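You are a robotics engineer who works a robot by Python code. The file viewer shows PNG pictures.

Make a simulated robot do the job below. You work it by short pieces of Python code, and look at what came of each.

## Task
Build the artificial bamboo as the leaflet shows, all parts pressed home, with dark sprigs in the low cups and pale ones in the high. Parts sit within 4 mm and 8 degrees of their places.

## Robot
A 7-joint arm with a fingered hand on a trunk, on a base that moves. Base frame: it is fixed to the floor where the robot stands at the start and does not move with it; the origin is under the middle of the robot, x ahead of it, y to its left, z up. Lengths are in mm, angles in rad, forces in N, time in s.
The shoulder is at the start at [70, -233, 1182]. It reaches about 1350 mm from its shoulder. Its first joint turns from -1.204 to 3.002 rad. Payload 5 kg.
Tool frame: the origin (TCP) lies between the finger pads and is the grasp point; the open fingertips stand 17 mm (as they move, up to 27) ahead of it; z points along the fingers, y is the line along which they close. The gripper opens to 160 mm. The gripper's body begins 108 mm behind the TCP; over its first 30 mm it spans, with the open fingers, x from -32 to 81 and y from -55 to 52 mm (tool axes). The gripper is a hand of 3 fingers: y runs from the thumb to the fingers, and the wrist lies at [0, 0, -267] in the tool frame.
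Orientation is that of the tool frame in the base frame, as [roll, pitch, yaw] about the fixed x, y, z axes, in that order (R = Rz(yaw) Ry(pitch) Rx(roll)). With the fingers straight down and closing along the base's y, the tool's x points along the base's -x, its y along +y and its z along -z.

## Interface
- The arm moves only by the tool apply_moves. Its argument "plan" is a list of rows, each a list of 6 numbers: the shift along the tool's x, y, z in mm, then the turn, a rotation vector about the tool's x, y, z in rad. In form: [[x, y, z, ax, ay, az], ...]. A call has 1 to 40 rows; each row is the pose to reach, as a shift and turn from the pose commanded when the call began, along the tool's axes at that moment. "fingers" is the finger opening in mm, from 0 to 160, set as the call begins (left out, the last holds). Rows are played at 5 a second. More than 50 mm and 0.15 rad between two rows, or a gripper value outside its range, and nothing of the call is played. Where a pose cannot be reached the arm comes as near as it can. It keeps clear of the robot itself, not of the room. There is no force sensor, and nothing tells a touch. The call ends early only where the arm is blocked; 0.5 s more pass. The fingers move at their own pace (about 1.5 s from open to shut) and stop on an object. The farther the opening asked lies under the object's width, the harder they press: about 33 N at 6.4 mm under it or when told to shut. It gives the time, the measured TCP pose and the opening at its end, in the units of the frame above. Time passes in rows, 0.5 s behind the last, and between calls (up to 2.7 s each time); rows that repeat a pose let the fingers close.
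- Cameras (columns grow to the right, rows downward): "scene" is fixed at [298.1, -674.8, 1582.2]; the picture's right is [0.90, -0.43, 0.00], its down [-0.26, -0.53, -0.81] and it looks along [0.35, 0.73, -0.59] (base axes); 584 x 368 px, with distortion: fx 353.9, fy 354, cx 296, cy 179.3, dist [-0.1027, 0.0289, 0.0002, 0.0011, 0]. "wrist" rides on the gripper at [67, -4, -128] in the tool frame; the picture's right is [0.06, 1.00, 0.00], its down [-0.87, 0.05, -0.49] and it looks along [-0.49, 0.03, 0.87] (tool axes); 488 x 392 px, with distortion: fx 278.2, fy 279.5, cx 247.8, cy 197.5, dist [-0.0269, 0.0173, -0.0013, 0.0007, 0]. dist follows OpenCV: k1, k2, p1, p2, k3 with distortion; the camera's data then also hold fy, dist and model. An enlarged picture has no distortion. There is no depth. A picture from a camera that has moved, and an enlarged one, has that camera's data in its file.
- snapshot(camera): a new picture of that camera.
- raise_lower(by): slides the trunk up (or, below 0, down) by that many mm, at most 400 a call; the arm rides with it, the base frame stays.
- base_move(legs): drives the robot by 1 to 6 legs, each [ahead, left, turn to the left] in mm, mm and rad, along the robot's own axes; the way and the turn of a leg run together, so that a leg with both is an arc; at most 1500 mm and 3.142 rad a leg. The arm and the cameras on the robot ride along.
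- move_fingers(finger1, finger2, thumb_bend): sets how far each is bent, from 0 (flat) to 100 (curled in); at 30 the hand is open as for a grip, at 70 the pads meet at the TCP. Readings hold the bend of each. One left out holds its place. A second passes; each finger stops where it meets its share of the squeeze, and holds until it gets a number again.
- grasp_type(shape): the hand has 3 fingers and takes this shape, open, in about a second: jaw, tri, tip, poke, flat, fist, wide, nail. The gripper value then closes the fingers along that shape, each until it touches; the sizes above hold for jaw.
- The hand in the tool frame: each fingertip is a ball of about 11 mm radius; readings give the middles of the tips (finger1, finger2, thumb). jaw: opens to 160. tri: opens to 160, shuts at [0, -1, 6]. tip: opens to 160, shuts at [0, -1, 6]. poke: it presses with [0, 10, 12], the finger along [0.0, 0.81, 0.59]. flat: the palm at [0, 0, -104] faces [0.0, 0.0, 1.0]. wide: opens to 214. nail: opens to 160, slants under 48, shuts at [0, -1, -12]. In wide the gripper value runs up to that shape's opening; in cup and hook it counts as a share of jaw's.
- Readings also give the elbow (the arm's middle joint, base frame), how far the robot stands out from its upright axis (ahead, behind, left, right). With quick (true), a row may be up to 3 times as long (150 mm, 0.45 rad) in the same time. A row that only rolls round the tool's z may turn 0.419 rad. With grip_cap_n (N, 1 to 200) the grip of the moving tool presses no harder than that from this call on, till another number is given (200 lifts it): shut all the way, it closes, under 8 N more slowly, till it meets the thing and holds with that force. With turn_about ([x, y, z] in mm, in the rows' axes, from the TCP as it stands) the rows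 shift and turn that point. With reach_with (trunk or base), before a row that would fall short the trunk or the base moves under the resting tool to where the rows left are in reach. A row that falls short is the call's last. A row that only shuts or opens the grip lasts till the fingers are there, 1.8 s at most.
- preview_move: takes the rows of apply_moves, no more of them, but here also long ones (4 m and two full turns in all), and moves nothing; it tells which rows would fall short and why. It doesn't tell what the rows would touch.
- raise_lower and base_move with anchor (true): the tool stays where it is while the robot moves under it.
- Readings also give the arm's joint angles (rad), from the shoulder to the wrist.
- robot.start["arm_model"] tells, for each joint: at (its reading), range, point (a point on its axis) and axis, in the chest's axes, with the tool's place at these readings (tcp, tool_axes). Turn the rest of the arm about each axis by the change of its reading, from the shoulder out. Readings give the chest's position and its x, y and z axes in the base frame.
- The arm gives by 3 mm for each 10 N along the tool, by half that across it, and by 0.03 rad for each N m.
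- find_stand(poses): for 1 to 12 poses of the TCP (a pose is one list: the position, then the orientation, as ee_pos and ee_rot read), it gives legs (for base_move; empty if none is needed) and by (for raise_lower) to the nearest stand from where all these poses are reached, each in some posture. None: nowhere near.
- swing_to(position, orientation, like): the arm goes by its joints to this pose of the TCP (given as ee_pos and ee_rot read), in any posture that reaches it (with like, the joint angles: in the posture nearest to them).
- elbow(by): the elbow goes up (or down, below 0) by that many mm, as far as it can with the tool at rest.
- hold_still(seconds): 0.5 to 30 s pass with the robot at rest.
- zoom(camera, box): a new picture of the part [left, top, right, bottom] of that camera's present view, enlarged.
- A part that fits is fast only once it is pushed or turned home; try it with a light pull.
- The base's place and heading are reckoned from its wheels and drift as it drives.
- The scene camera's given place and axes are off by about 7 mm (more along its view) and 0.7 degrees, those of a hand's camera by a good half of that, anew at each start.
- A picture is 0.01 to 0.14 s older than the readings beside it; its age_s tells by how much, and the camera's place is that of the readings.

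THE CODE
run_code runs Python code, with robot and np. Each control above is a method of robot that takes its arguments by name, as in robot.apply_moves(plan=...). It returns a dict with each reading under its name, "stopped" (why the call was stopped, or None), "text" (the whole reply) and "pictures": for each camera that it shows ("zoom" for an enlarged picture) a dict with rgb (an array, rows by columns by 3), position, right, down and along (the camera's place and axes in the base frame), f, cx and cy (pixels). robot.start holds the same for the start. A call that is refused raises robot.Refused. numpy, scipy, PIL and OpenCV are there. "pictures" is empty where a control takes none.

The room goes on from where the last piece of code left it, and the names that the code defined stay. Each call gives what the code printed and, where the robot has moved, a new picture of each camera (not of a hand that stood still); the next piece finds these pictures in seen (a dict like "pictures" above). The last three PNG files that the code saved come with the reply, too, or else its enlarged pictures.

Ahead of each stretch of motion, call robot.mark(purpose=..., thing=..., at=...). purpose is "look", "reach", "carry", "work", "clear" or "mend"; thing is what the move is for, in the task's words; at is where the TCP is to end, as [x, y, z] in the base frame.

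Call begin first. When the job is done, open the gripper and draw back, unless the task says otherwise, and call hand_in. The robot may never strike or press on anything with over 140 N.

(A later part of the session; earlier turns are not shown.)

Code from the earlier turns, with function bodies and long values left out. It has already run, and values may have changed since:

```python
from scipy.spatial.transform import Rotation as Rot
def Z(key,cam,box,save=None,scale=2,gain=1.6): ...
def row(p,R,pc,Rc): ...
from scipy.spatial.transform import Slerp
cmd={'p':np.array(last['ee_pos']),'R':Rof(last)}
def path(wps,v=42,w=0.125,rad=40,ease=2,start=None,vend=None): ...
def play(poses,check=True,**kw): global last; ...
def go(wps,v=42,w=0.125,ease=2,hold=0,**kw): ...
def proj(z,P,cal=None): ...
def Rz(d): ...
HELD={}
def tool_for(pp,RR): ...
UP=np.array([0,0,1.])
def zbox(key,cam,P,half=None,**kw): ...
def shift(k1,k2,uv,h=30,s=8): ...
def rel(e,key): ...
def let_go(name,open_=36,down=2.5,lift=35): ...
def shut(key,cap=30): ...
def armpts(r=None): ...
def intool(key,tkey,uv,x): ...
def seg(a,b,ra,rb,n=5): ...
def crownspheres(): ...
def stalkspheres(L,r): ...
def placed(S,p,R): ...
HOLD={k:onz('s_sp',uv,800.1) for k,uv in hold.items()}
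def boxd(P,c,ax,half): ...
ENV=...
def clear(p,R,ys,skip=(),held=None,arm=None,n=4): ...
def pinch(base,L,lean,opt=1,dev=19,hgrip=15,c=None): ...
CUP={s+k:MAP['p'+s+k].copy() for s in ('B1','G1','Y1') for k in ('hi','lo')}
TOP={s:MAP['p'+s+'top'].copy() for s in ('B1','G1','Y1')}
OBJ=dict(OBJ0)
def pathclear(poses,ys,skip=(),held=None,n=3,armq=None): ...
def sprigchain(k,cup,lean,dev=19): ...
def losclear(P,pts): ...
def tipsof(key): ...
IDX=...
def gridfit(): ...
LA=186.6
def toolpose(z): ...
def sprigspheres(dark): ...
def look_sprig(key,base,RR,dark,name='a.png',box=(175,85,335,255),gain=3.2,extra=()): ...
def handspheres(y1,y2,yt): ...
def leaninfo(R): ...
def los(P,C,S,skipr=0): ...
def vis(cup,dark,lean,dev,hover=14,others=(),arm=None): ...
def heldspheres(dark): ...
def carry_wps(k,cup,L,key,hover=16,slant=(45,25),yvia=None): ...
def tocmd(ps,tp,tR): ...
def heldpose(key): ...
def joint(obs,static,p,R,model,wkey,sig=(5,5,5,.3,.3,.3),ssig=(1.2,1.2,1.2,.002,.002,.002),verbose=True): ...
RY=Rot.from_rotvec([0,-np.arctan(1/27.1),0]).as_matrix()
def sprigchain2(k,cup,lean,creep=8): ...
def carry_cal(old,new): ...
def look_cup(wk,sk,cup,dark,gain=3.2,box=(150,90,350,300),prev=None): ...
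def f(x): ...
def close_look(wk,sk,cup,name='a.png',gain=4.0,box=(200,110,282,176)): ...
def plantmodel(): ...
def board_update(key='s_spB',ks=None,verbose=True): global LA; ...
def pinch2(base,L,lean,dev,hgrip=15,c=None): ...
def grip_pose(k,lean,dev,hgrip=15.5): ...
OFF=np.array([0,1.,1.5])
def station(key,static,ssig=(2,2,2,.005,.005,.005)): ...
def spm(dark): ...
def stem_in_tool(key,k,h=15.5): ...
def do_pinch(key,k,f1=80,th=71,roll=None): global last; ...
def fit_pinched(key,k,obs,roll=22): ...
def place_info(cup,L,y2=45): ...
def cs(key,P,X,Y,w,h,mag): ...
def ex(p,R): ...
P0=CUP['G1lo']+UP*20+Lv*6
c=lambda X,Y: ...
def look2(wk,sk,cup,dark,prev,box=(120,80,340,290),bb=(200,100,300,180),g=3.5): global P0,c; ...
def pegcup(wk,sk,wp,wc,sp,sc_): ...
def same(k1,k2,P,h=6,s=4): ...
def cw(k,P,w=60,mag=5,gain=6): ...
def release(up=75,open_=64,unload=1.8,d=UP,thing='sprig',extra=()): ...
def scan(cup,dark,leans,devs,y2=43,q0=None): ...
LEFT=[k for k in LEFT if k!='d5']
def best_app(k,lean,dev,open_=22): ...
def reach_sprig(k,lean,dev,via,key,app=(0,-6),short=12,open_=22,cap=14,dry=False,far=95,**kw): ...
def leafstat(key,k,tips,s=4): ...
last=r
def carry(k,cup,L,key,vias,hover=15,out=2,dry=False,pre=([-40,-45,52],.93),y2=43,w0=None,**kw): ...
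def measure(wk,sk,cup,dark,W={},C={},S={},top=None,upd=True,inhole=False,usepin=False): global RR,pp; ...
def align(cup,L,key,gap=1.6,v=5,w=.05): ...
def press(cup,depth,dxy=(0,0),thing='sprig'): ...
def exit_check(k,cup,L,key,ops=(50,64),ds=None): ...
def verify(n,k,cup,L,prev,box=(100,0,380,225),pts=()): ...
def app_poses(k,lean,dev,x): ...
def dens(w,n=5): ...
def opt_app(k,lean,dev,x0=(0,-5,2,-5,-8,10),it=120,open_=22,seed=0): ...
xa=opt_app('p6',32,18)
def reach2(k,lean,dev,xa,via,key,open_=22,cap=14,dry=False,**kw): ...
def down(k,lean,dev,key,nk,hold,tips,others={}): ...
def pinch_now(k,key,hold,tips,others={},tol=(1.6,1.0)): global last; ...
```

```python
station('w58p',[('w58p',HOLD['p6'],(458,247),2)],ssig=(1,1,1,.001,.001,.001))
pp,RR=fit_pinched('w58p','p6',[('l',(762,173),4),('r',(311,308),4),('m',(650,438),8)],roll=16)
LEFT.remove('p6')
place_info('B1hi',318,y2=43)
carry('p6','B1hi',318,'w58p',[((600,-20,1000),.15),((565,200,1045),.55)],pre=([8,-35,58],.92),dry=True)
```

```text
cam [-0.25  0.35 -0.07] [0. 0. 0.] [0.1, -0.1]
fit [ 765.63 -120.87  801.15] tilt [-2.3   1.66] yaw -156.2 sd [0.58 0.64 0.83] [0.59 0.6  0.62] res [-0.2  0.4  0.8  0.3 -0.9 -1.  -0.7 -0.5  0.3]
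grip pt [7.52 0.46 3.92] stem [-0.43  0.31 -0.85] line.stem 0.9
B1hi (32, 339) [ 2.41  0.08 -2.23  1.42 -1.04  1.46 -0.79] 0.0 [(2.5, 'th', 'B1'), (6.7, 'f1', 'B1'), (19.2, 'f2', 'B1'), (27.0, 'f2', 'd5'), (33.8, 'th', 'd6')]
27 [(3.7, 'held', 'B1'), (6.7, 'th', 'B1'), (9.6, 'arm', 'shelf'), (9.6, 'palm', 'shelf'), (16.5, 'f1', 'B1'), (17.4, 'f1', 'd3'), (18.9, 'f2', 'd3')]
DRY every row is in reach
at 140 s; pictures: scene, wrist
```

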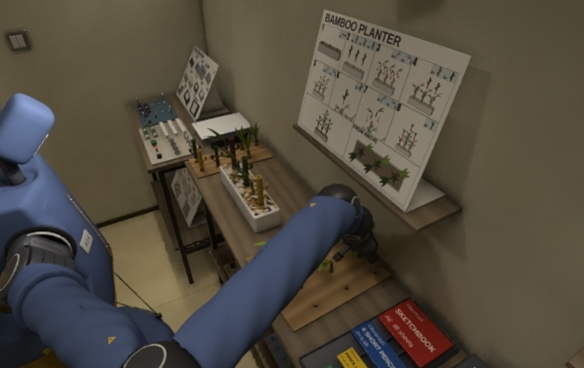

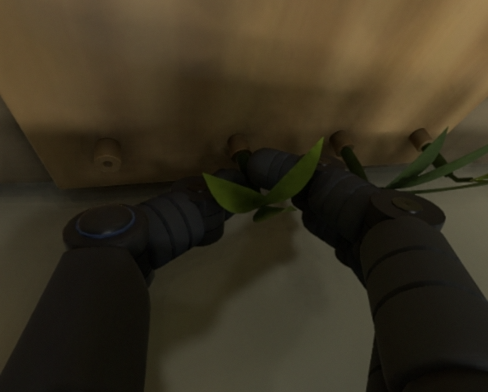

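```python
def carry_wps(k,cup,L,key,hover=16):
    tp,tR=toolpose(key);up=tR@HELD['R'][:,2];e=tool_for(CUP[cup]+UP*hover,Rz(L))
    sl=Slerp([0,1],Rot.from_matrix([tR,e[1]]));Rs=lambda s:sl(s).as_matrix()
    w=[(tp+up*15,tR,8)]
    if tp[0]>700: w+=[(tp+[-26,-3,48],tR,30),(tp+[-105,5,108],tR)]
    else: w+=[(tp+[-12,0,60],tR,35),(tp+[-40,10,112],tR)]
    return w,e,Rs,tp,tR
if carry('p6','B1hi',318,'w58p',[((595,-10,1000),.15),((565,200,1045),.55)],pre=([8,-35,58],.92)):
    pp,RR=look2('w59','s59','B1hi',False,'w59',box=(140,80,360,290),g=3)
    print(proj('w59',TOP['B1']))
```

```text
28 [(3.7, 'held', 'B1'), (6.7, 'th', 'B1'), (12.7, 'arm', 'shelf'), (13.9, 'palm', 'shelf'), (16.5, 'f1', 'B1'), (17.1, 'f1', 'd3'), (17.5, 'f2', 'd3')]
t 145.7 n 28 ee [573.7, 372.8, 992.9] err [-1.3  1.9  1.2] [ 0.29 -0.24 -0.43] gap 9.0 tips [[15.6, 10.1, 1.3], [-14.9, 41.6, 5.9], [-0.1, -8.7, 4.2]] q [ 2.46  0.1  -2.27  1.46 -0.78  1.48 -0.58] stop None
pred peg-cup [-1.22 -1.04  7.24] [-0.22 -0.05]
scene crop: cup [469. 749.] {'h': [438.0, 581.0], 't': [401.0, 249.0], 'b': [491.0, 137.0], 'peg': [448.0, 673.0]}
wrist {'h': [459.0, 288.0], 't': [514.0, 436.0], 'b': [534.0, 469.0], 'l': [761.0, 212.0], 'r': [314.0, 347.0], 'm': [643.0, 468.0], 'peg': [445.0, 251.0]} close: peg [375. 461.] cup [317. 379.]
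[477.45 418.34]
at 146 s; pictures: scene, wrist, a.png, b.png, c.png
```

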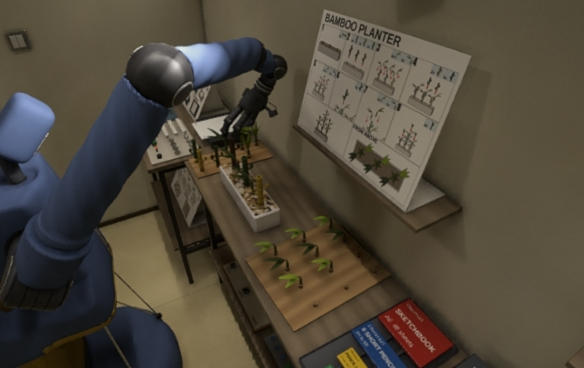

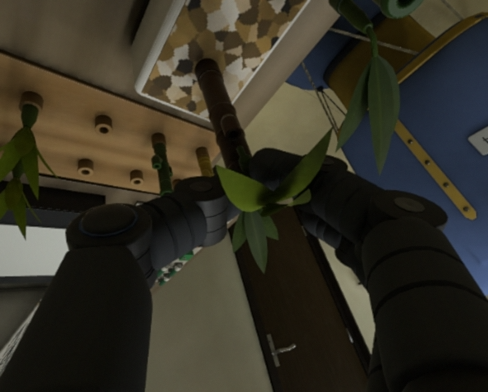

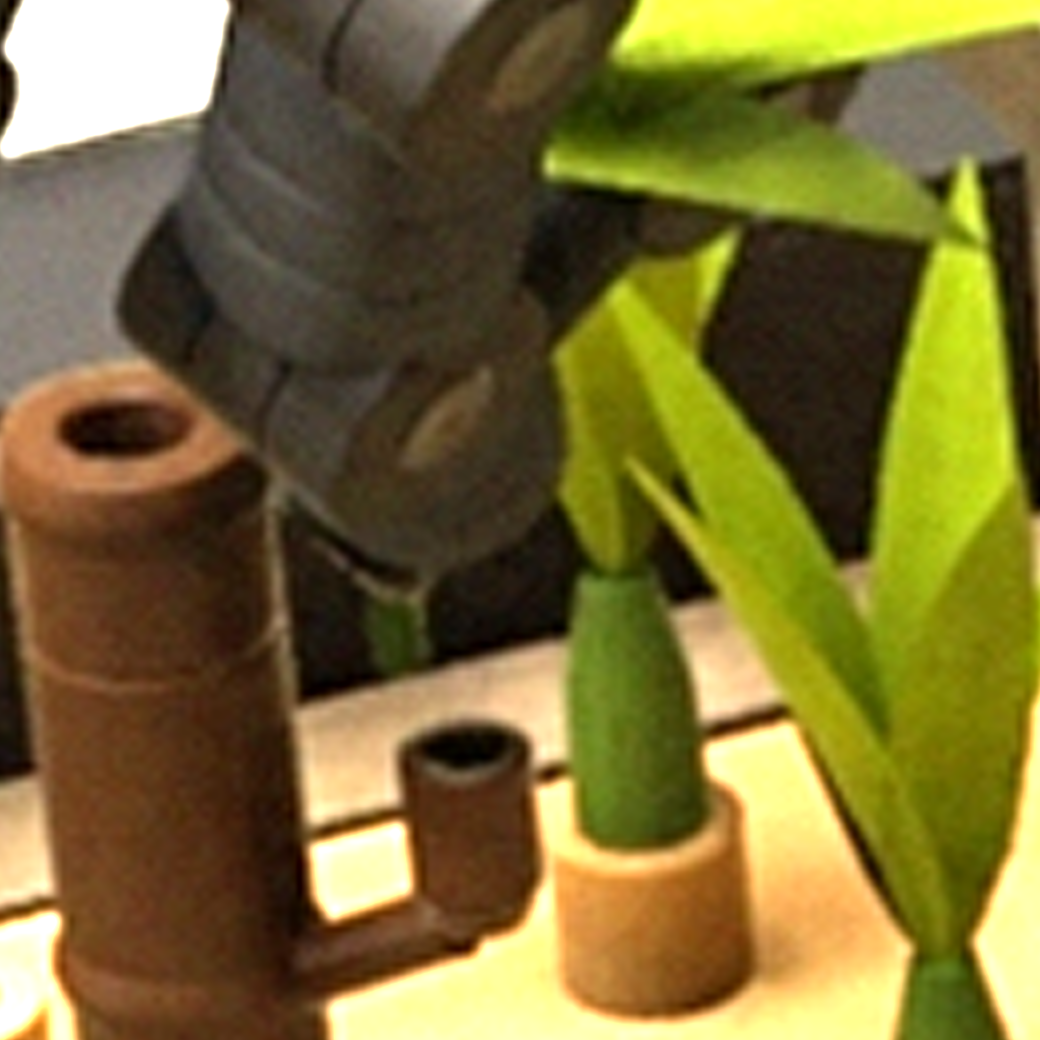

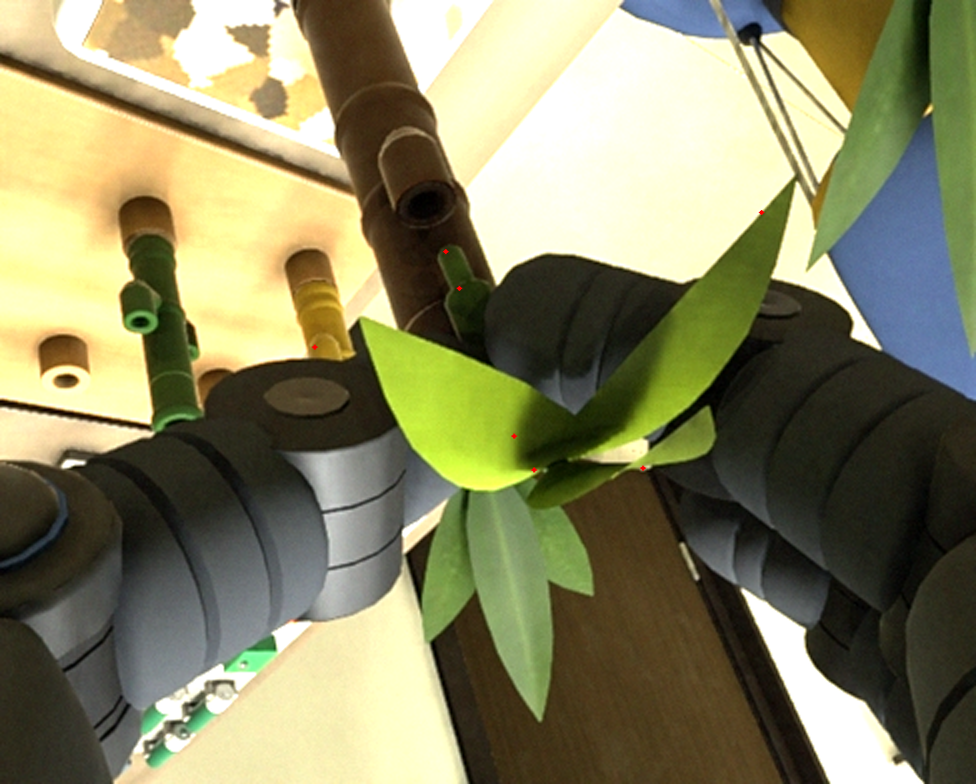

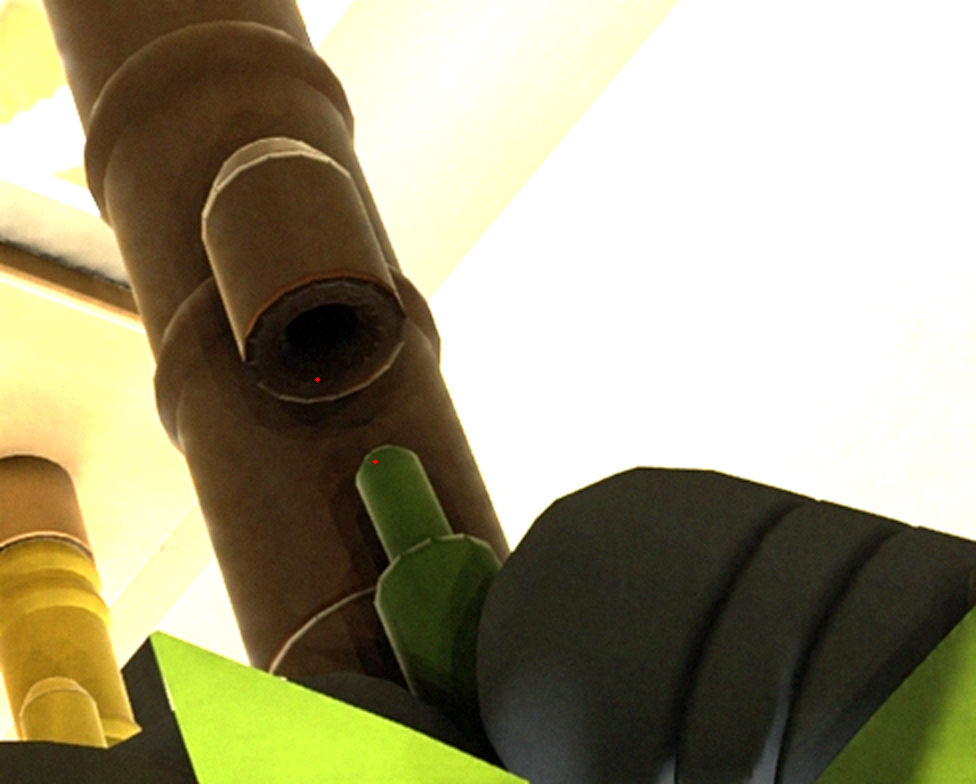

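```python
pp,RR=measure('w59','s59','B1hi',False,W=dict(l=(797,176),r=(359,316),m=(709,405)),C=dict(peg=(388,471),cup=(325,340),h=(439,586)),S=dict(peg=(402,660),cup=(466,750),top=(126,428)))
place_info('B1hi',318,y2=42)
```

```text
cup tri [ 0.07 -1.36 -0.37] [1.12 1.12]
top moved [-0.72  0.14 -0.07]
cam [-0.46  1.68  1.42] [ 0.03  0.02 -0.01] [-0.0, 0.1]
fit [572.69 369.12 972.37] tilt [-0.67 -3.12] yaw -43.1 sd [0.16 0.15 0.18] [0.34 0.33 0.49] res [-1.1  0.   1.6 -0.3 -0.4  0.4  1.1  1.4 -2.1 -5.4 -0.7 -2. ]
peg-cup [-3.68  1.58  8.08] base-cup [-3.76  1.16 15.67] grip h 15.4
peg [572.81 369.55 964.4 ] [0.1 0.1] cup [576.45 367.95 956.71] [0.01 0.01] d [-3.64  1.6   7.7 ]
B1hi (31, 345) [ 2.45  0.01 -2.32  1.4  -0.97  1.53 -0.79] 0.0 [(4.3, 'th', 'B1'), (7.7, 'f1', 'B1'), (16.9, 'f2', 'B1'), (30.0, 'f2', 'd5'), (30.3, 'palm', 'wall')]
at 146 s; pictures: none, as the robot has not moved
```

```python
pp,RR=measure('w59','s59','B1hi',False,W=dict(l=(797,176),r=(359,316),m=(709,405)),C=dict(peg=(388,471),cup=(325,340)),S=dict(peg=(402,660),cup=(466,750)),upd=False,usepin=True)
align('B1hi',317.8,'w59')
pp,RR=look2('w60','s60','B1hi',False,'w59',box=(140,80,360,290),g=3.4)
```

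```text
cam [-0.46  1.68  1.42] [ 0.03  0.02 -0.01] [-0.0, 0.1]
fit [572.78 369.13 972.12] tilt [-0.68 -2.92] yaw -43.4 sd [0.16 0.16 0.18] [0.33 0.35 0.49] res [-1.1  0.1  1.6 -0.7 -0.6  0.3 -0.  -0.4 -0.1 -1.  -1.7 -1.1]
peg-cup [-3.58  1.56  7.83] base-cup [-3.67  1.18 15.41] grip h 15.7
peg [572.81 369.55 964.4 ] [0.1 0.1] cup [576.45 367.95 956.71] [0.01 0.01] d [-3.64  1.6   7.7 ]
move [ 3.8  -0.02 -6.51] [-2.93  0.65  1.21]
t 147.3 n 3 ee [578.8, 371.9, 986.6] err [0.  1.1 1.4] [ 0.07 -0.2   0.02] gap 9.0 tips [[15.6, 10.1, 1.3], [-14.9, 41.6, 5.9], [-0.1, -8.7, 4.2]] q [ 2.48  0.03 -2.35  1.43 -0.76  1.54 -0.61] stop None
pred peg-cup [ 1.09 -0.78  1.12] [0.06 0.19]
scene crop: cup [469. 749.] {'h': [475.0, 646.0], 't': [440.0, 315.0], 'b': [531.0, 204.0], 'peg': [485.0, 737.0]}
wrist {'h': [466.0, 289.0], 't': [528.0, 429.0], 'b': [553.0, 458.0], 'l': [792.0, 177.0], 'r': [365.0, 313.0], 'm': [707.0, 406.0], 'peg': [450.0, 255.0]} close: peg [388. 470.] cup [387. 472.]
at 147 s; pictures: scene, wrist, a.png, b.png, c.png
```

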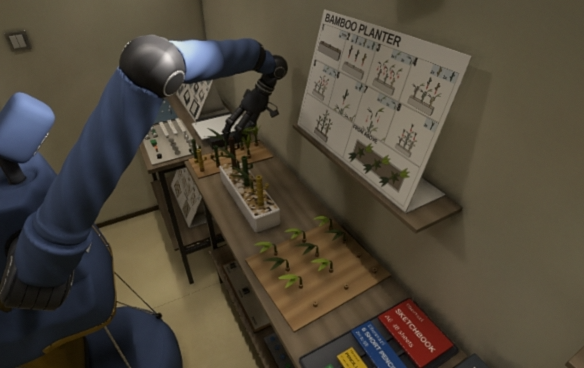

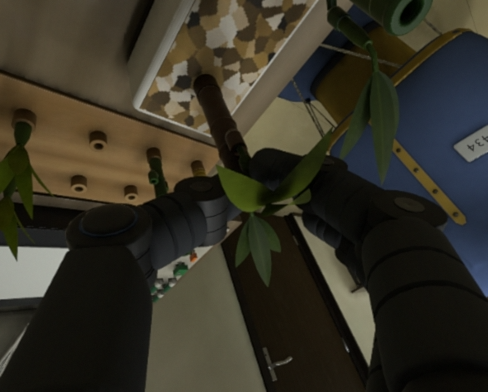

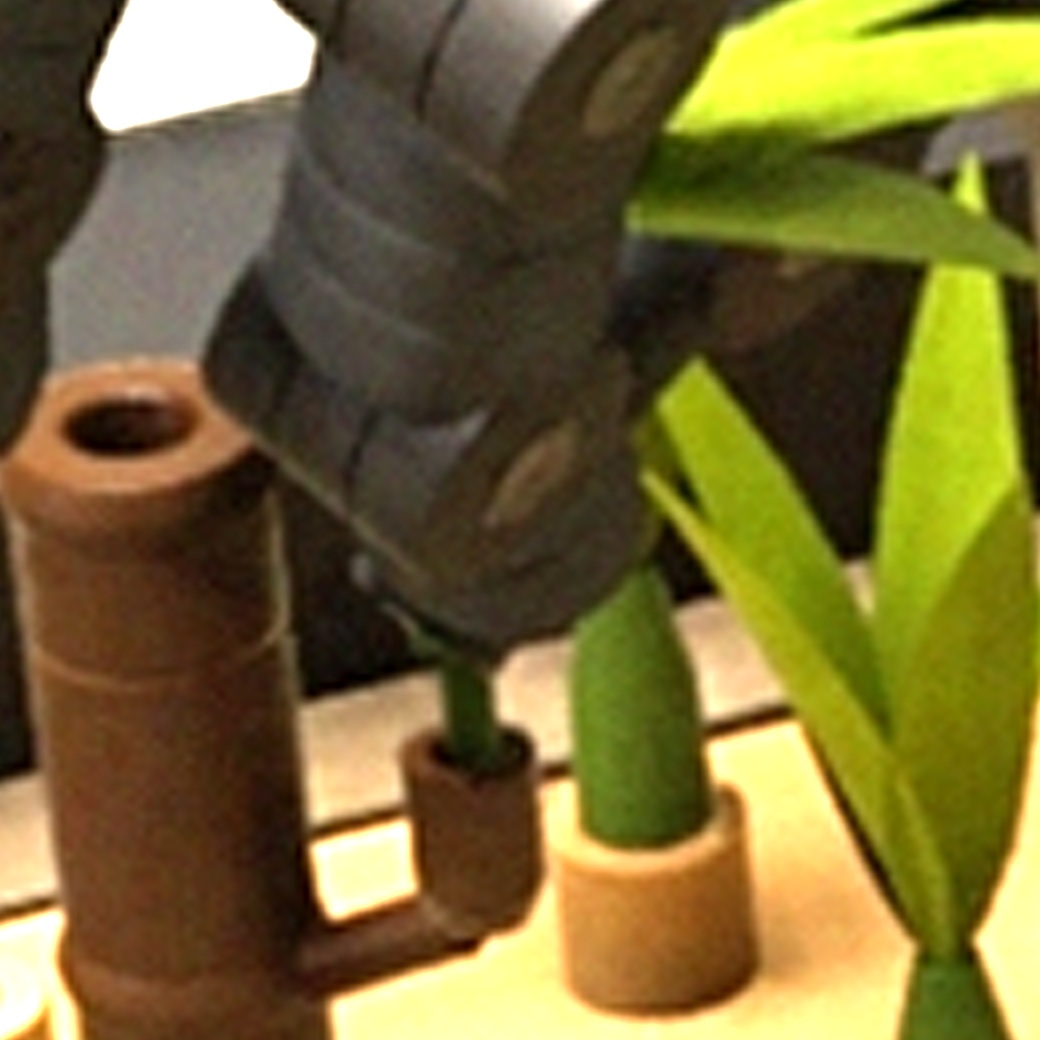

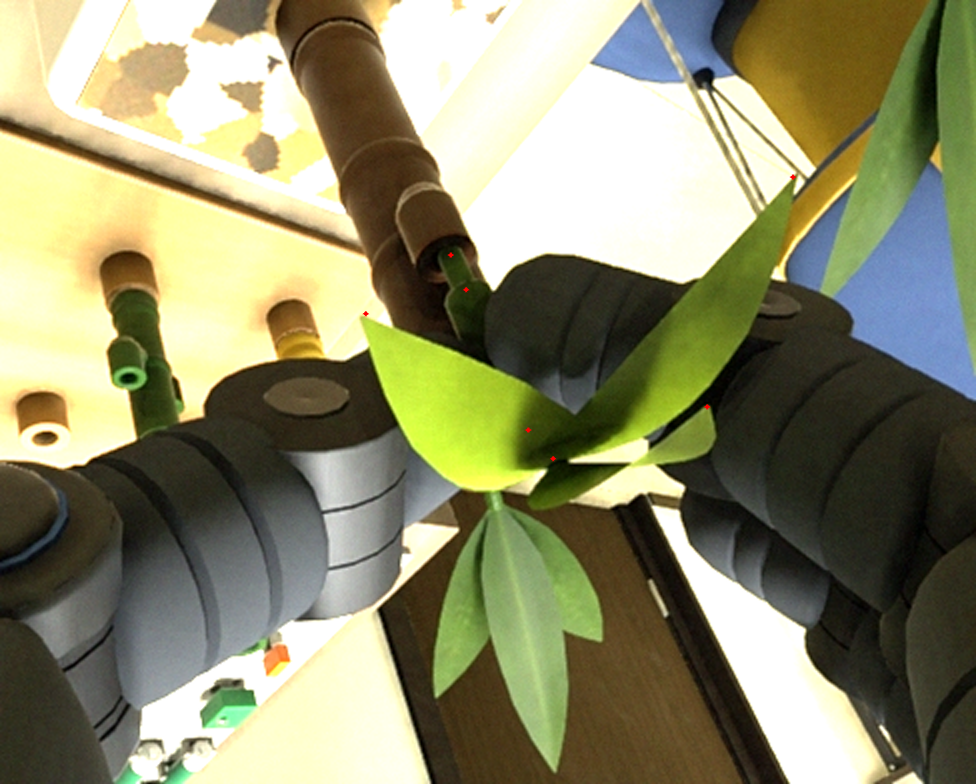

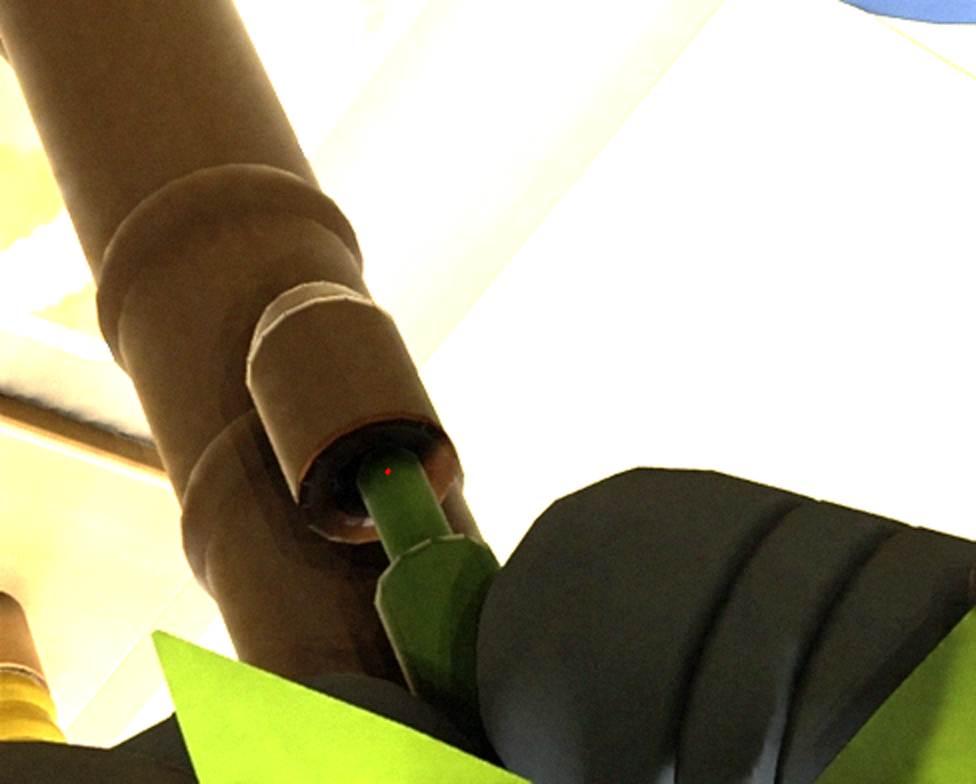

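```python
pp,RR=measure('w60','s60','B1hi',False,W=dict(l=(797,176),r=(359,316),m=(709,405)),C=dict(peg=(388,471),cup=(381,480)),S=dict(peg=(475,755),cup=(470,749)),upd=False,usepin=True)
```

```text
cam [-0.56  1.15  1.21] [ 0.02  0.02 -0.01] [0.0, 0.1]
fit [576.7  367.08 964.47] tilt [-0.07  0.17] yaw -41.9 sd [0.16 0.15 0.18] [0.35 0.32 0.51] res [-1.8  0.6  2.5 -0.6 -0.8 -0.   0.1 -0.3  0.3 -1.  -1.5 -1.6]
peg-cup [ 0.26 -0.9   0.16] base-cup [ 0.25 -0.88  7.76] grip h 16.4
peg [576.59 367.13 956.68] [0.07 0.07] cup [576.52 367.91 956.75] [0.02 0.02] d [ 0.08 -0.77 -0.06]
at 147 s; pictures: none, as the robot has not moved
```

```python
def press(cup,depth,dxy=(0,0),thing='sprig',z0=.8):
    p0=cmd['p'].copy();R0=cmd['R'];d=np.array([dxy[0],dxy[1],0.])
    robot.mark(purpose='work',thing=thing,at=list(p0+OFF+d-UP*depth))
    zs=[z0]+list(np.linspace(z0,depth-3,int(np.ceil((depth-3-z0)/3))+1)[1:])+[depth-1.3,depth]
    play([(p0+d-UP*z,R0) for z in zs])
press('B1hi',11.2,(-.3,1.0),'pale sprig',z0=.3)
pp,RR=look2('w61','s61','B1hi',False,'w60',box=(140,80,360,290),g=3.6)
for P in (TOP['B1']-UP*12,TOP['B1']-UP*50,TOP['B1']-UP*90,TOP['G1']-UP*3): print(same('s60','s61',P,8))
```

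```text
t 148.8 n 6 ee [577.9, 373.4, 976.3] err [-0.6  1.6  2.3] [ 0.07 -0.2   0.02] gap 8.9 tips [[15.6, 10.1, 1.3], [-14.9, 41.6, 5.9], [-0.1, -8.3, 4.2]] q [ 2.47  0.03 -2.34  1.44 -0.76  1.52 -0.61] stop None
pred peg-cup [  1.01   0.89 -10.1 ] [-0.15  0.09]
scene crop: cup [469. 749.] {'h': [481.0, 770.0], 't': [445.0, 444.0], 'b': [535.0, 334.0], 'peg': [491.0, 860.0]}
wrist {'h': [466.0, 289.0], 't': [528.0, 428.0], 'b': [553.0, 457.0], 'l': [790.0, 178.0], 'r': [369.0, 313.0], 'm': [706.0, 405.0], 'peg': [450.0, 255.0]} close: peg [388. 470.] cup [464. 586.]
(array([-3.82, -0.23]), 0.92)
(array([ 1.03, -0.22]), 0.88)
None
(array([-0.08,  0.13]), 1.0)
at 149 s; pictures: scene, wrist, a.png, b.png, c.png
```

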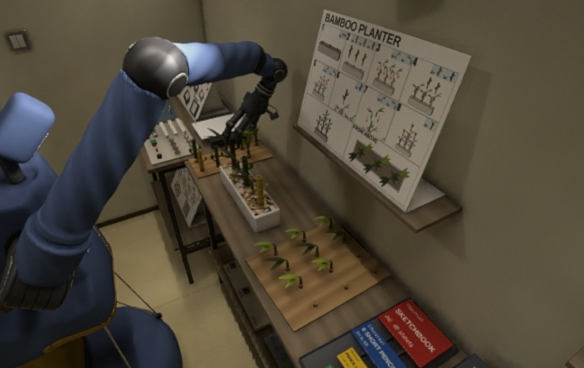

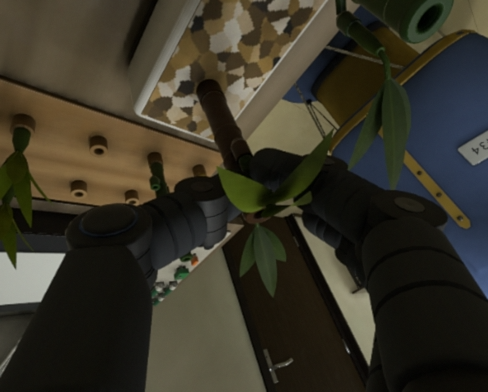

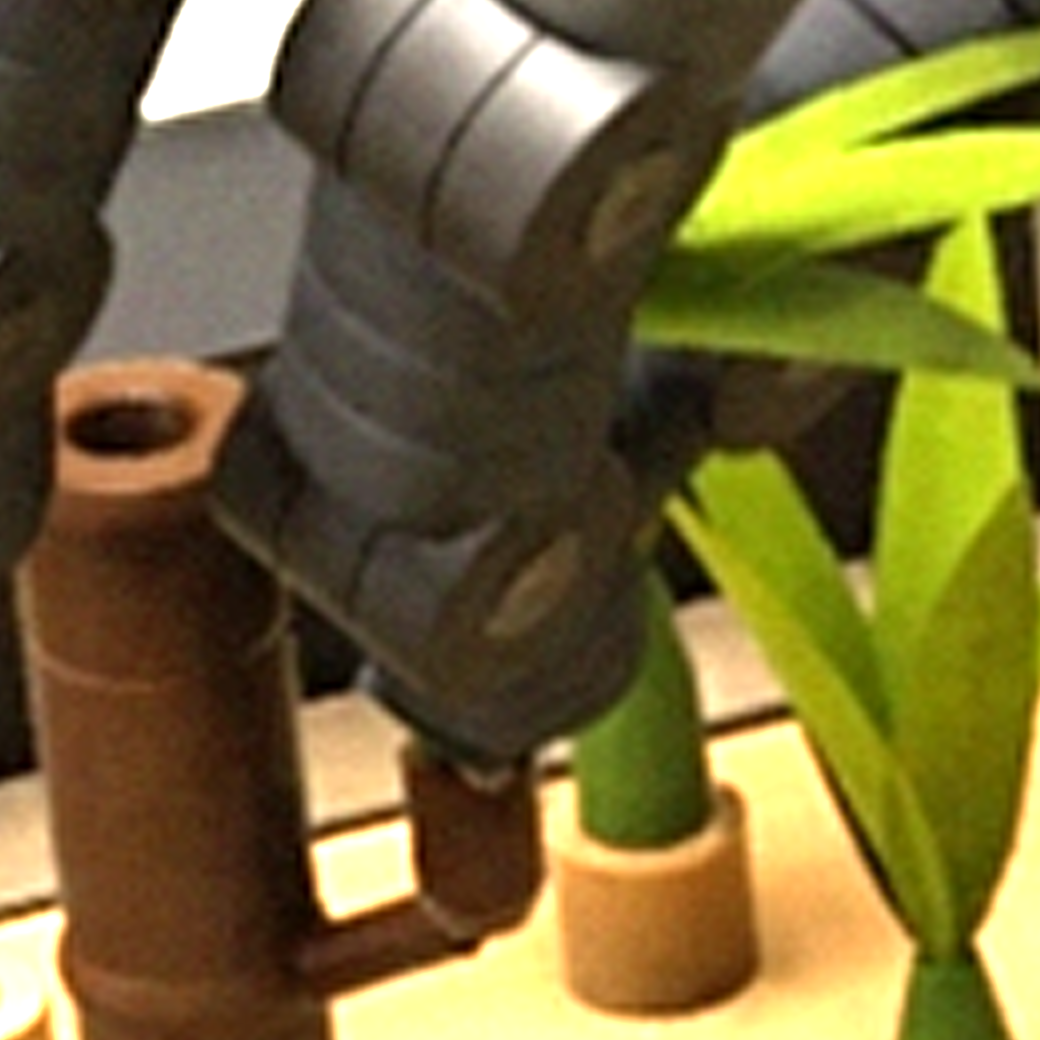

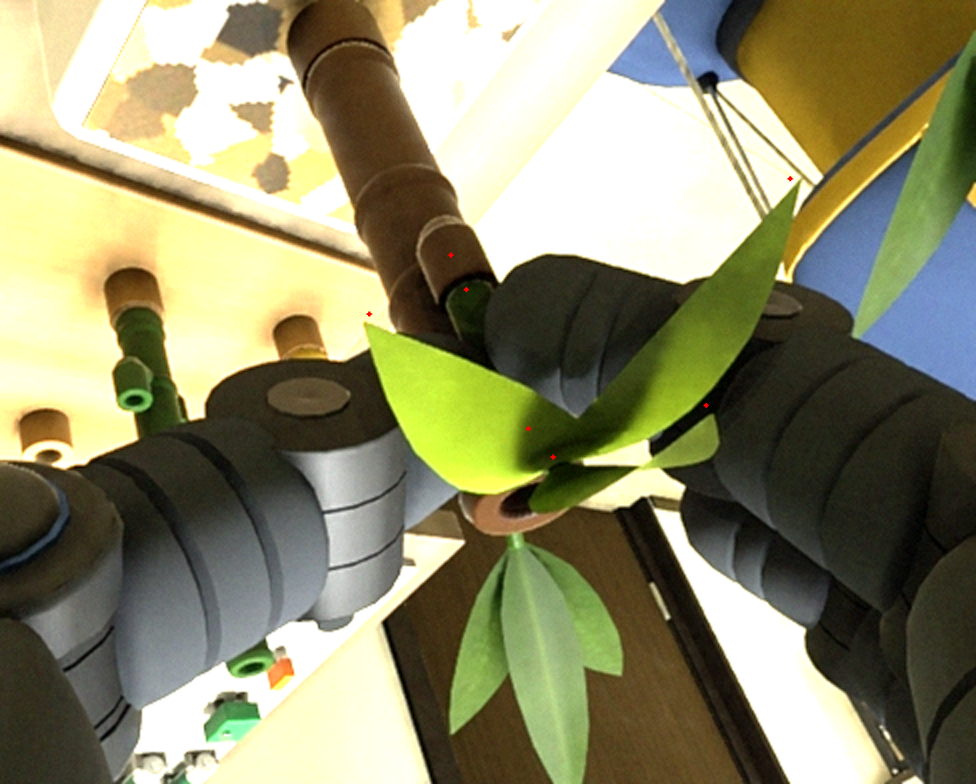

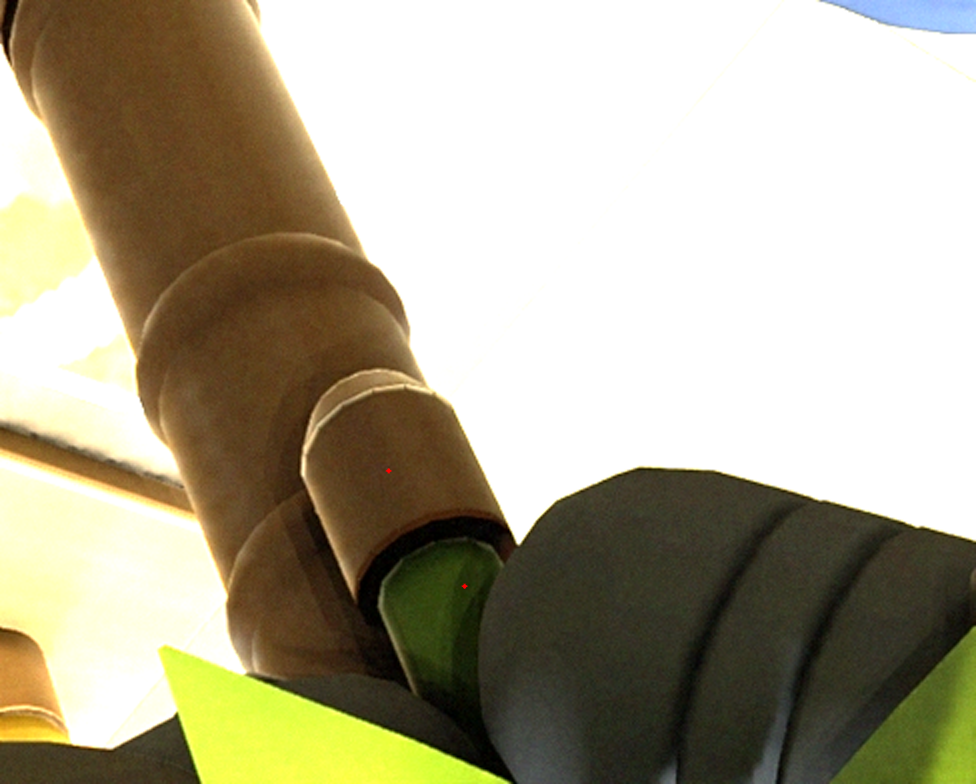

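```python
pp,RR=measure('w61','s61','B1hi',False,W=dict(l=(800,180),r=(364,322),m=(713,414)),C=dict(cup=(438,578)),S={},upd=False,inhole=True,usepin=True)
exit_check('p6','B1hi',318,'w61',ops=(64,))
```

```text
cam [-1.64  0.49  1.99] [0.02 0.04 0.01] [0.1, 0.1]
fit [576.85 368.05 958.66] tilt [ 1.08 -0.75] yaw -41.8 sd [0.43 0.4  1.37] [0.57 0.78 0.54] res [-0.1  0.5  0.1  0.  -0.1 -0.3  0.6  0.3 -1.6 -1.1]
peg-cup [ 0.26  0.2  -5.65] base-cup [0.4  0.1  1.95] grip h 12.8
64 [0. 0. 1.] [(17.4, 'f2', 'B1'), (18.5, 'f1', 'd5'), (23.5, 'f1', 'p6')]
64 [ 0.11 -0.1   1.  ] [(17.4, 'f2', 'B1'), (18.5, 'f1', 'd5'), (21.1, 'palm', 'wall')]
64 [-0.11  0.1   1.  ] [(17.4, 'f2', 'B1'), (18.5, 'f1', 'd5'), (24.6, 'f1', 'p6')]
at 149 s; pictures: none, as the robot has not moved
```

```python
def moved(k1,k2,XY,h=9,s=22):
    u=cs(k1,P0,XY[0],XY[1],130,130,8);r=shift(k1,k2,u,h,s)
    if r is None: return None
    P=CUP[cupnow];J=np.column_stack([proj(k1,P+e)-proj(k1,P) for e in np.eye(3)]);return r,J
cupnow='B1hi'
for XY in ((530,475),(620,80),(760,190)):
    r,J=moved('s60','s61',XY);print(r,'dz if dy=+0.8:',(r[0][1]-J[1,1]*.8)/J[1,2])
print(J)
cupnow='Y1lo';P0=CUP['Y1lo']+UP*20+Rz(139)[:,0]*6
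for XY in ((430,550),(586,340)):
    r,J=moved('s54','s55',XY);print(r,'dz',(r[0][1]+J[1,1]*.3)/J[1,2])
P0=CUP['B1hi']+UP*20+Rz(318)[:,0]*6
```

```text
(array([-0.3 , 29.45]), 0.89) dz if dy=+0.8: -10.301406166079188
(array([ 2.49, 28.53]), 0.96) dz if dy=+0.8: -9.994482025127608
(array([ 0.89, 27.41]), 0.97) dz if dy=+0.8: -9.616267945204259
[[ 3.29 -1.09 -0.32]
 [-0.75 -1.57 -2.98]]
(array([ 5.36, 34.34]), 0.92) dz -10.971468882316692
(array([ 4.9 , 33.43]), 0.86) dz -10.674479673839812
at 149 s; pictures: none, as the robot has not moved
```

```python
play([(cmd['p']-UP*.8,cmd['R'])])
zbox('s61b','scene',CUP['B1hi']+UP*20);cupnow='B1hi'
for XY in ((530,590),(760,300),(130,427),(470,850)): print(moved('s61','s61b',XY,h=7,s=5)[0])
release(thing='pale sprig',unload=2.0)
verify(62,'p6','B1hi',318,'s60',pts=(TOP['B1']-UP*3,TOP['B1']-UP*50,TOP['G1']-UP*3))
```

```text
t 149.1 n 1 ee [577.9, 373.8, 975.9] err [-0.6  2.   2.7] [ 0.07 -0.2   0.02] gap 8.9 tips [[15.6, 10.1, 1.3], [-14.9, 41.6, 5.9], [-0.1, -8.3, 4.2]] q [ 2.47  0.03 -2.34  1.44 -0.76  1.52 -0.61] stop None
(array([-0.38,  1.45]), 0.91)
(array([1.62, 0.57]), 0.93)
(array([ 0.5 , -0.03]), 0.99)
(array([-0.56,  0.04]), 0.98)
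t 149.6 n 1 ee [578.7, 373.5, 976.6] err [0.2 1.7 1.4] [ 0.07 -0.2   0.02] gap 11.1 tips [[14.1, 9.0, 1.7], [-14.9, 41.6, 5.9], [-0.3, -11.8, 3.8]] q [ 2.48  0.03 -2.34  1.44 -0.76  1.52 -0.61] stop None
t 152.2 n 7 ee [579.1, 373.0, 1052.4] err [0.6 1.2 2.2] [ 0.12 -0.29 -0.02] gap 64.6 tips [[14.4, 42.7, 5.0], [-15.0, 43.5, 7.0], [-0.9, -44.1, 4.8]] q [ 2.56 -0.01 -2.41  1.36 -0.71  1.67 -0.61] stop None
(array([0.07, 0.02]), 0.98)
(array([ 0.9 , -0.09]), 0.91)
(array([-0.04, -0.21]), 0.99)
at 152 s; pictures: scene, wrist, a.png, b.png
```

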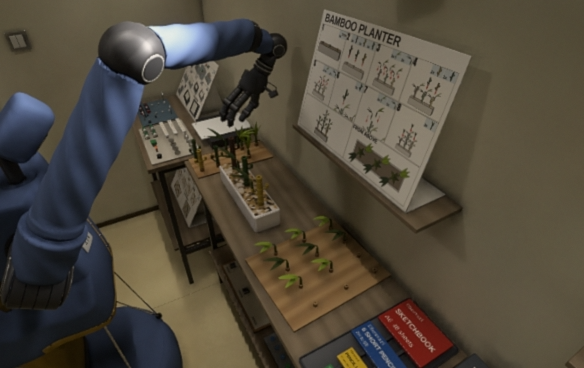

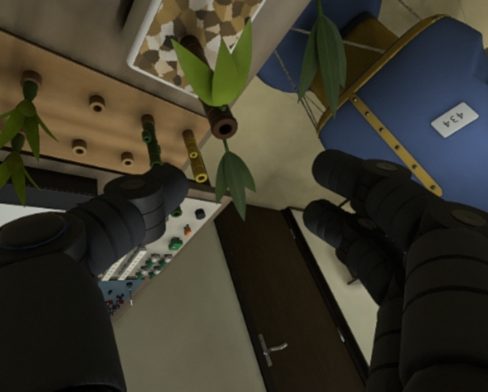

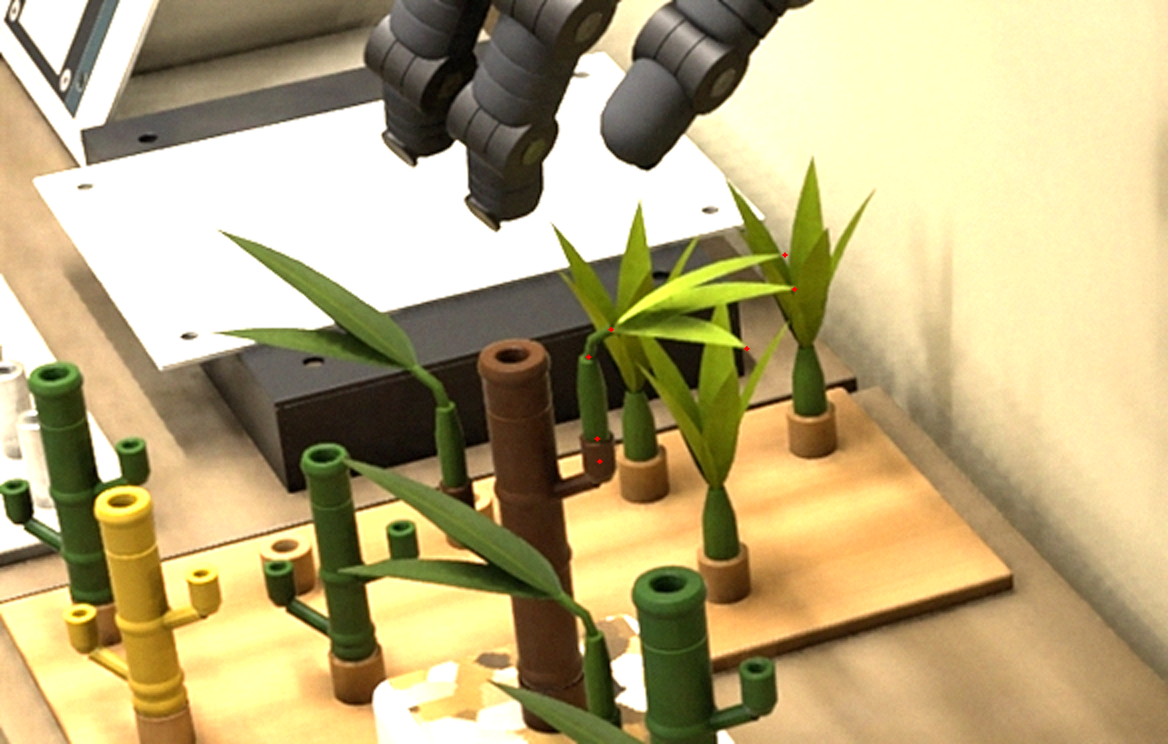

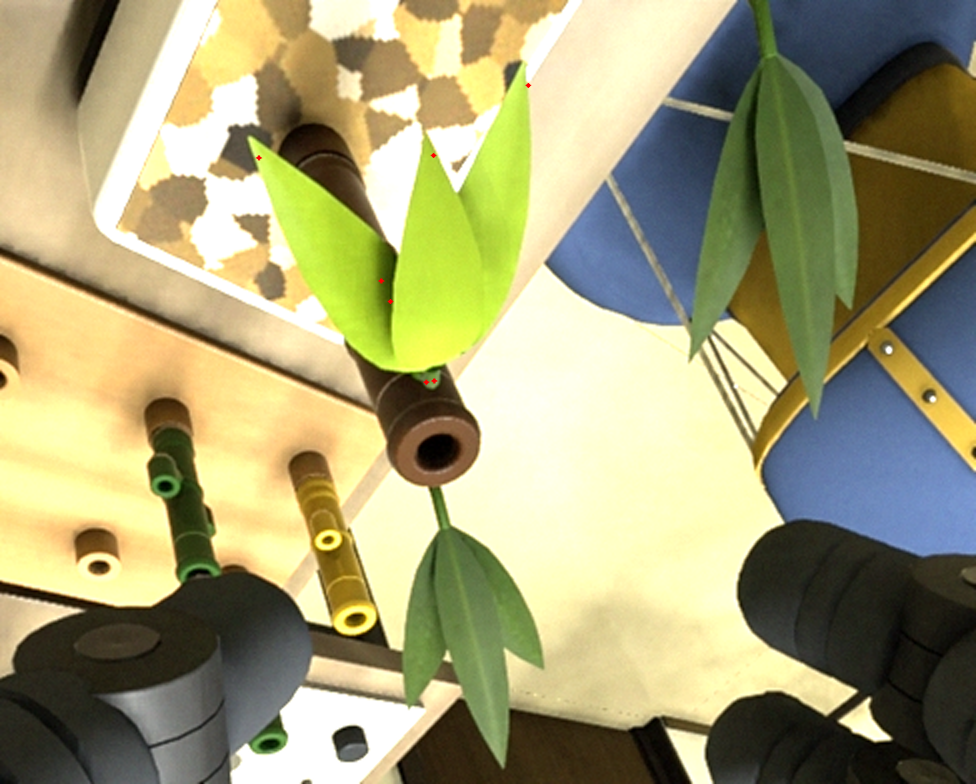

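```python
Z('w62c','wrist',[0,40,240,233]);Z('w62d','wrist',[0,60,110,148])
OBJ['p6']=placed(sprigspheres(False)[3:],CUP['B1hi']-UP*.8,Rz(318))
board_update('s_spE',ks=LEFT)
ROLL=16
xa=opt_app('p5',31,18,x0=(0,3,5,-3,-2,8),it=80)
reach2('p5',31,18,xa,[((560,215,1060),.4),((570,20,1020),.85)],'w63',dry=True)
```

```text
board [-2.02  3.1   0.24] 6 0.2
[15.2  1.   2.5 -0.9 -0.4 -1. ] [(9.0, 'f1', 'p5'), (12.5, 'f1', 'd2'), (12.5, 'th', 'p5'), (16.3, 'f2', 'd3')]
26 [(8.0, 'f1', 'd2'), (9.0, 'f1', 'p5'), (10.6, 'th', 'p5'), (13.9, 'th', 'p6'), (15.9, 'f2', 'd3'), (19.9, 'f2', 'p5')]
DRY every row is in reach
at 152 s; pictures: scene, wrist, 613_zoom.png, 614_zoom.png, 615_zoom.png
```

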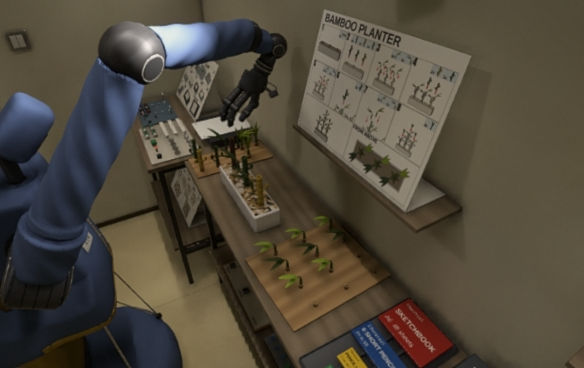

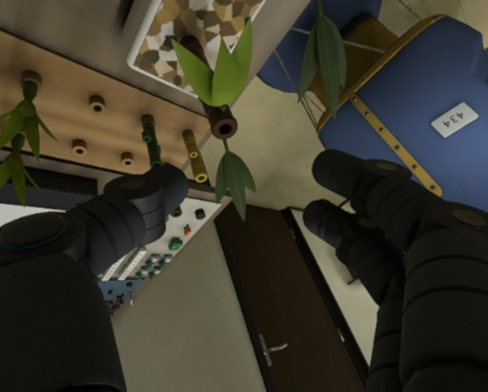

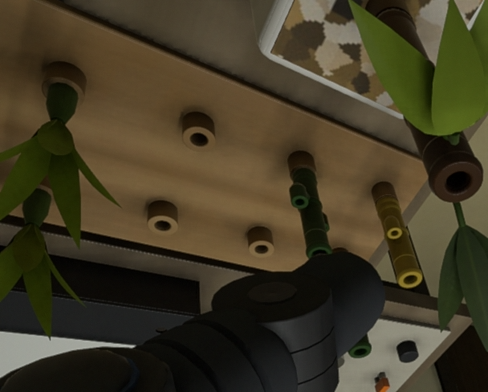

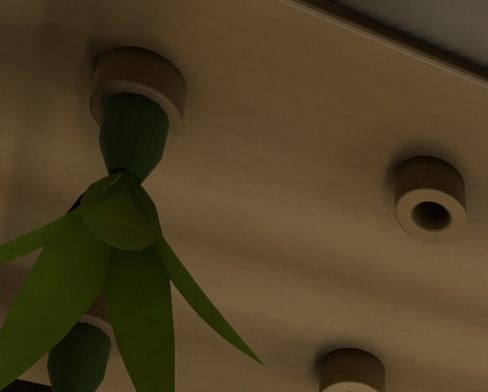

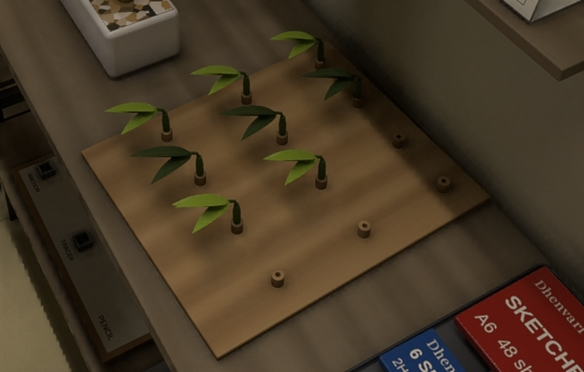

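```python
CPT=np.array([7.6,.3,4.])
reach2('p5',31,18,xa,[((560,215,1062),.4),((575,20,1020),.85)],'w63')
```

```text
26 [(8.6, 'f1', 'd2'), (8.6, 'f1', 'p5'), (11.3, 'th', 'p5'), (14.3, 'th', 'p6'), (16.0, 'f2', 'd3'), (19.8, 'f2', 'p5')]
t 158.4 n 26 ee [673.0, -131.3, 835.3] err [0.  1.3 2.5] [ 0.31 -0.18 -0.11] gap 22.6 tips [[14.8, 21.8, 5.4], [-15.2, 21.4, 6.2], [-0.5, -23.8, 4.3]] q [ 2.34  1.17 -2.09  1.95 -1.1   0.24  0.79] stop None
w63 {'h': [394.0, 279.0], 't': [443.0, 429.0], 'b': [470.0, 451.0], 'l': [792.0, 128.0], 'r': [332.0, 177.0], 'm': [695.0, 290.0], 'peg': [382.0, 242.0]}
{'p3': [933.0, 519.0], 'd2': [835.0, 227.0], 'd3': [666.0, 567.0], 'p6': [368.0, 621.0], 'd6': [35.0, 681.0]}
at 158 s; pictures: scene, wrist, a.png
```

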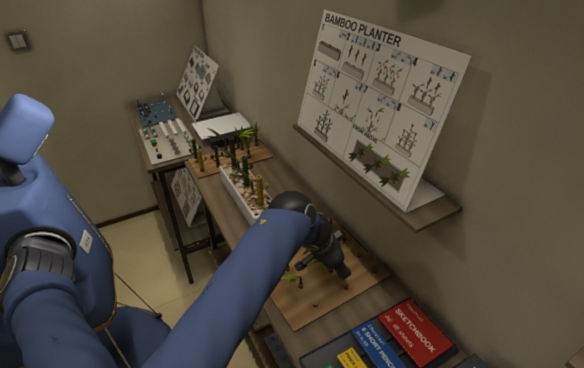

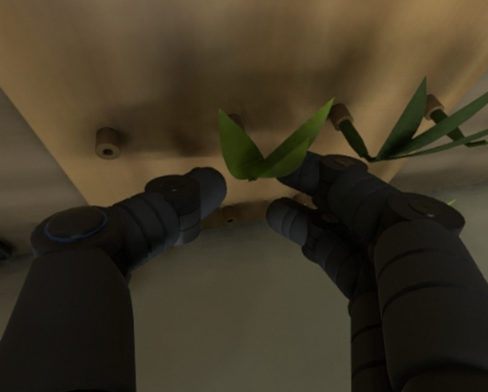

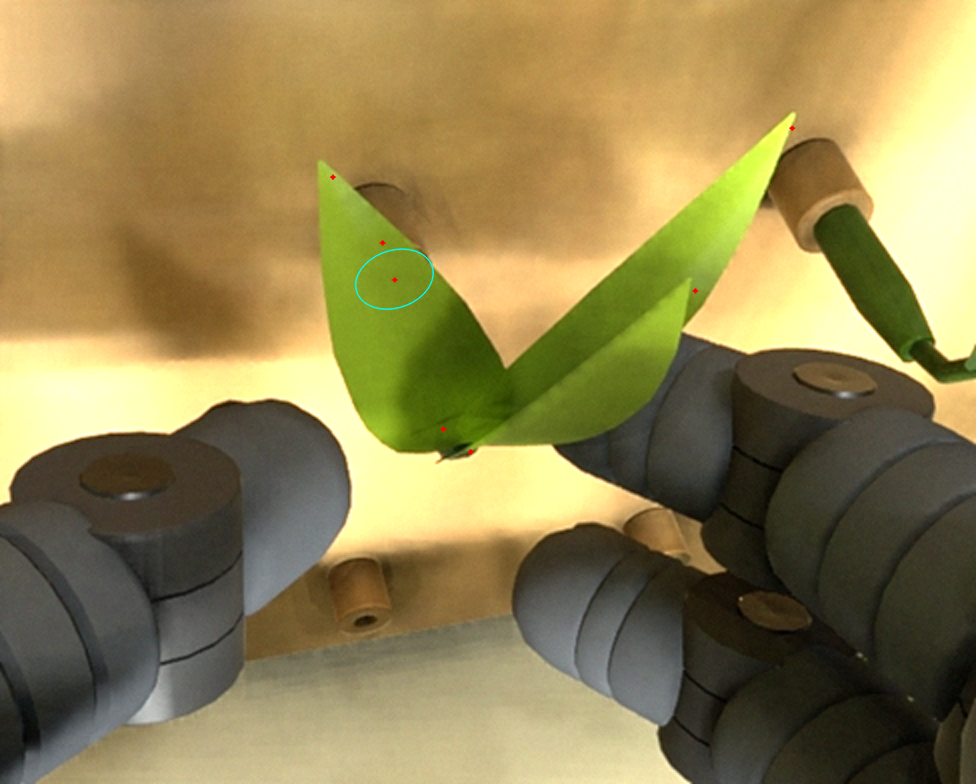

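```python
down('p5',31,18,'w63','w64',None,{'l':(795,112),'r':(319,158),'m':(689,277)},{'p6':(365,620),'d2':(836,222)})
```

```text
cam [ 1.81  1.24 -0.5 ] [-0.06  0.02  0.  ] [-0.1, -0.0, -0.2, -0.6, -0.8, 0.2, 0.3, 0.8, 0.6, -0.3]
[ -4.13  -1.82 -11.6 ]
t 159.6 n 3 ee [669.3, -133.5, 822.9] err [0.4 1.  1.7] [ 0.07 -0.22 -0.24] gap 22.6 tips [[14.8, 21.8, 5.4], [-15.2, 21.4, 6.2], [-0.5, -23.8, 4.3]] q [ 2.35  1.17 -2.11  1.96 -1.09  0.22  0.79] stop None
w64 {'h': [417.0, 353.0], 't': [468.0, 512.0], 'b': [497.0, 543.0], 'l': [843.0, 251.0], 'r': [370.0, 310.0], 'm': [755.0, 454.0], 'peg': [404.0, 314.0]}
{'p3': [954.0, 571.0], 'd2': [864.0, 296.0], 'd3': [684.0, 620.0], 'p6': [383.0, 676.0], 'd6': [45.0, 738.0]}
at 160 s; pictures: scene, wrist, a.png
```

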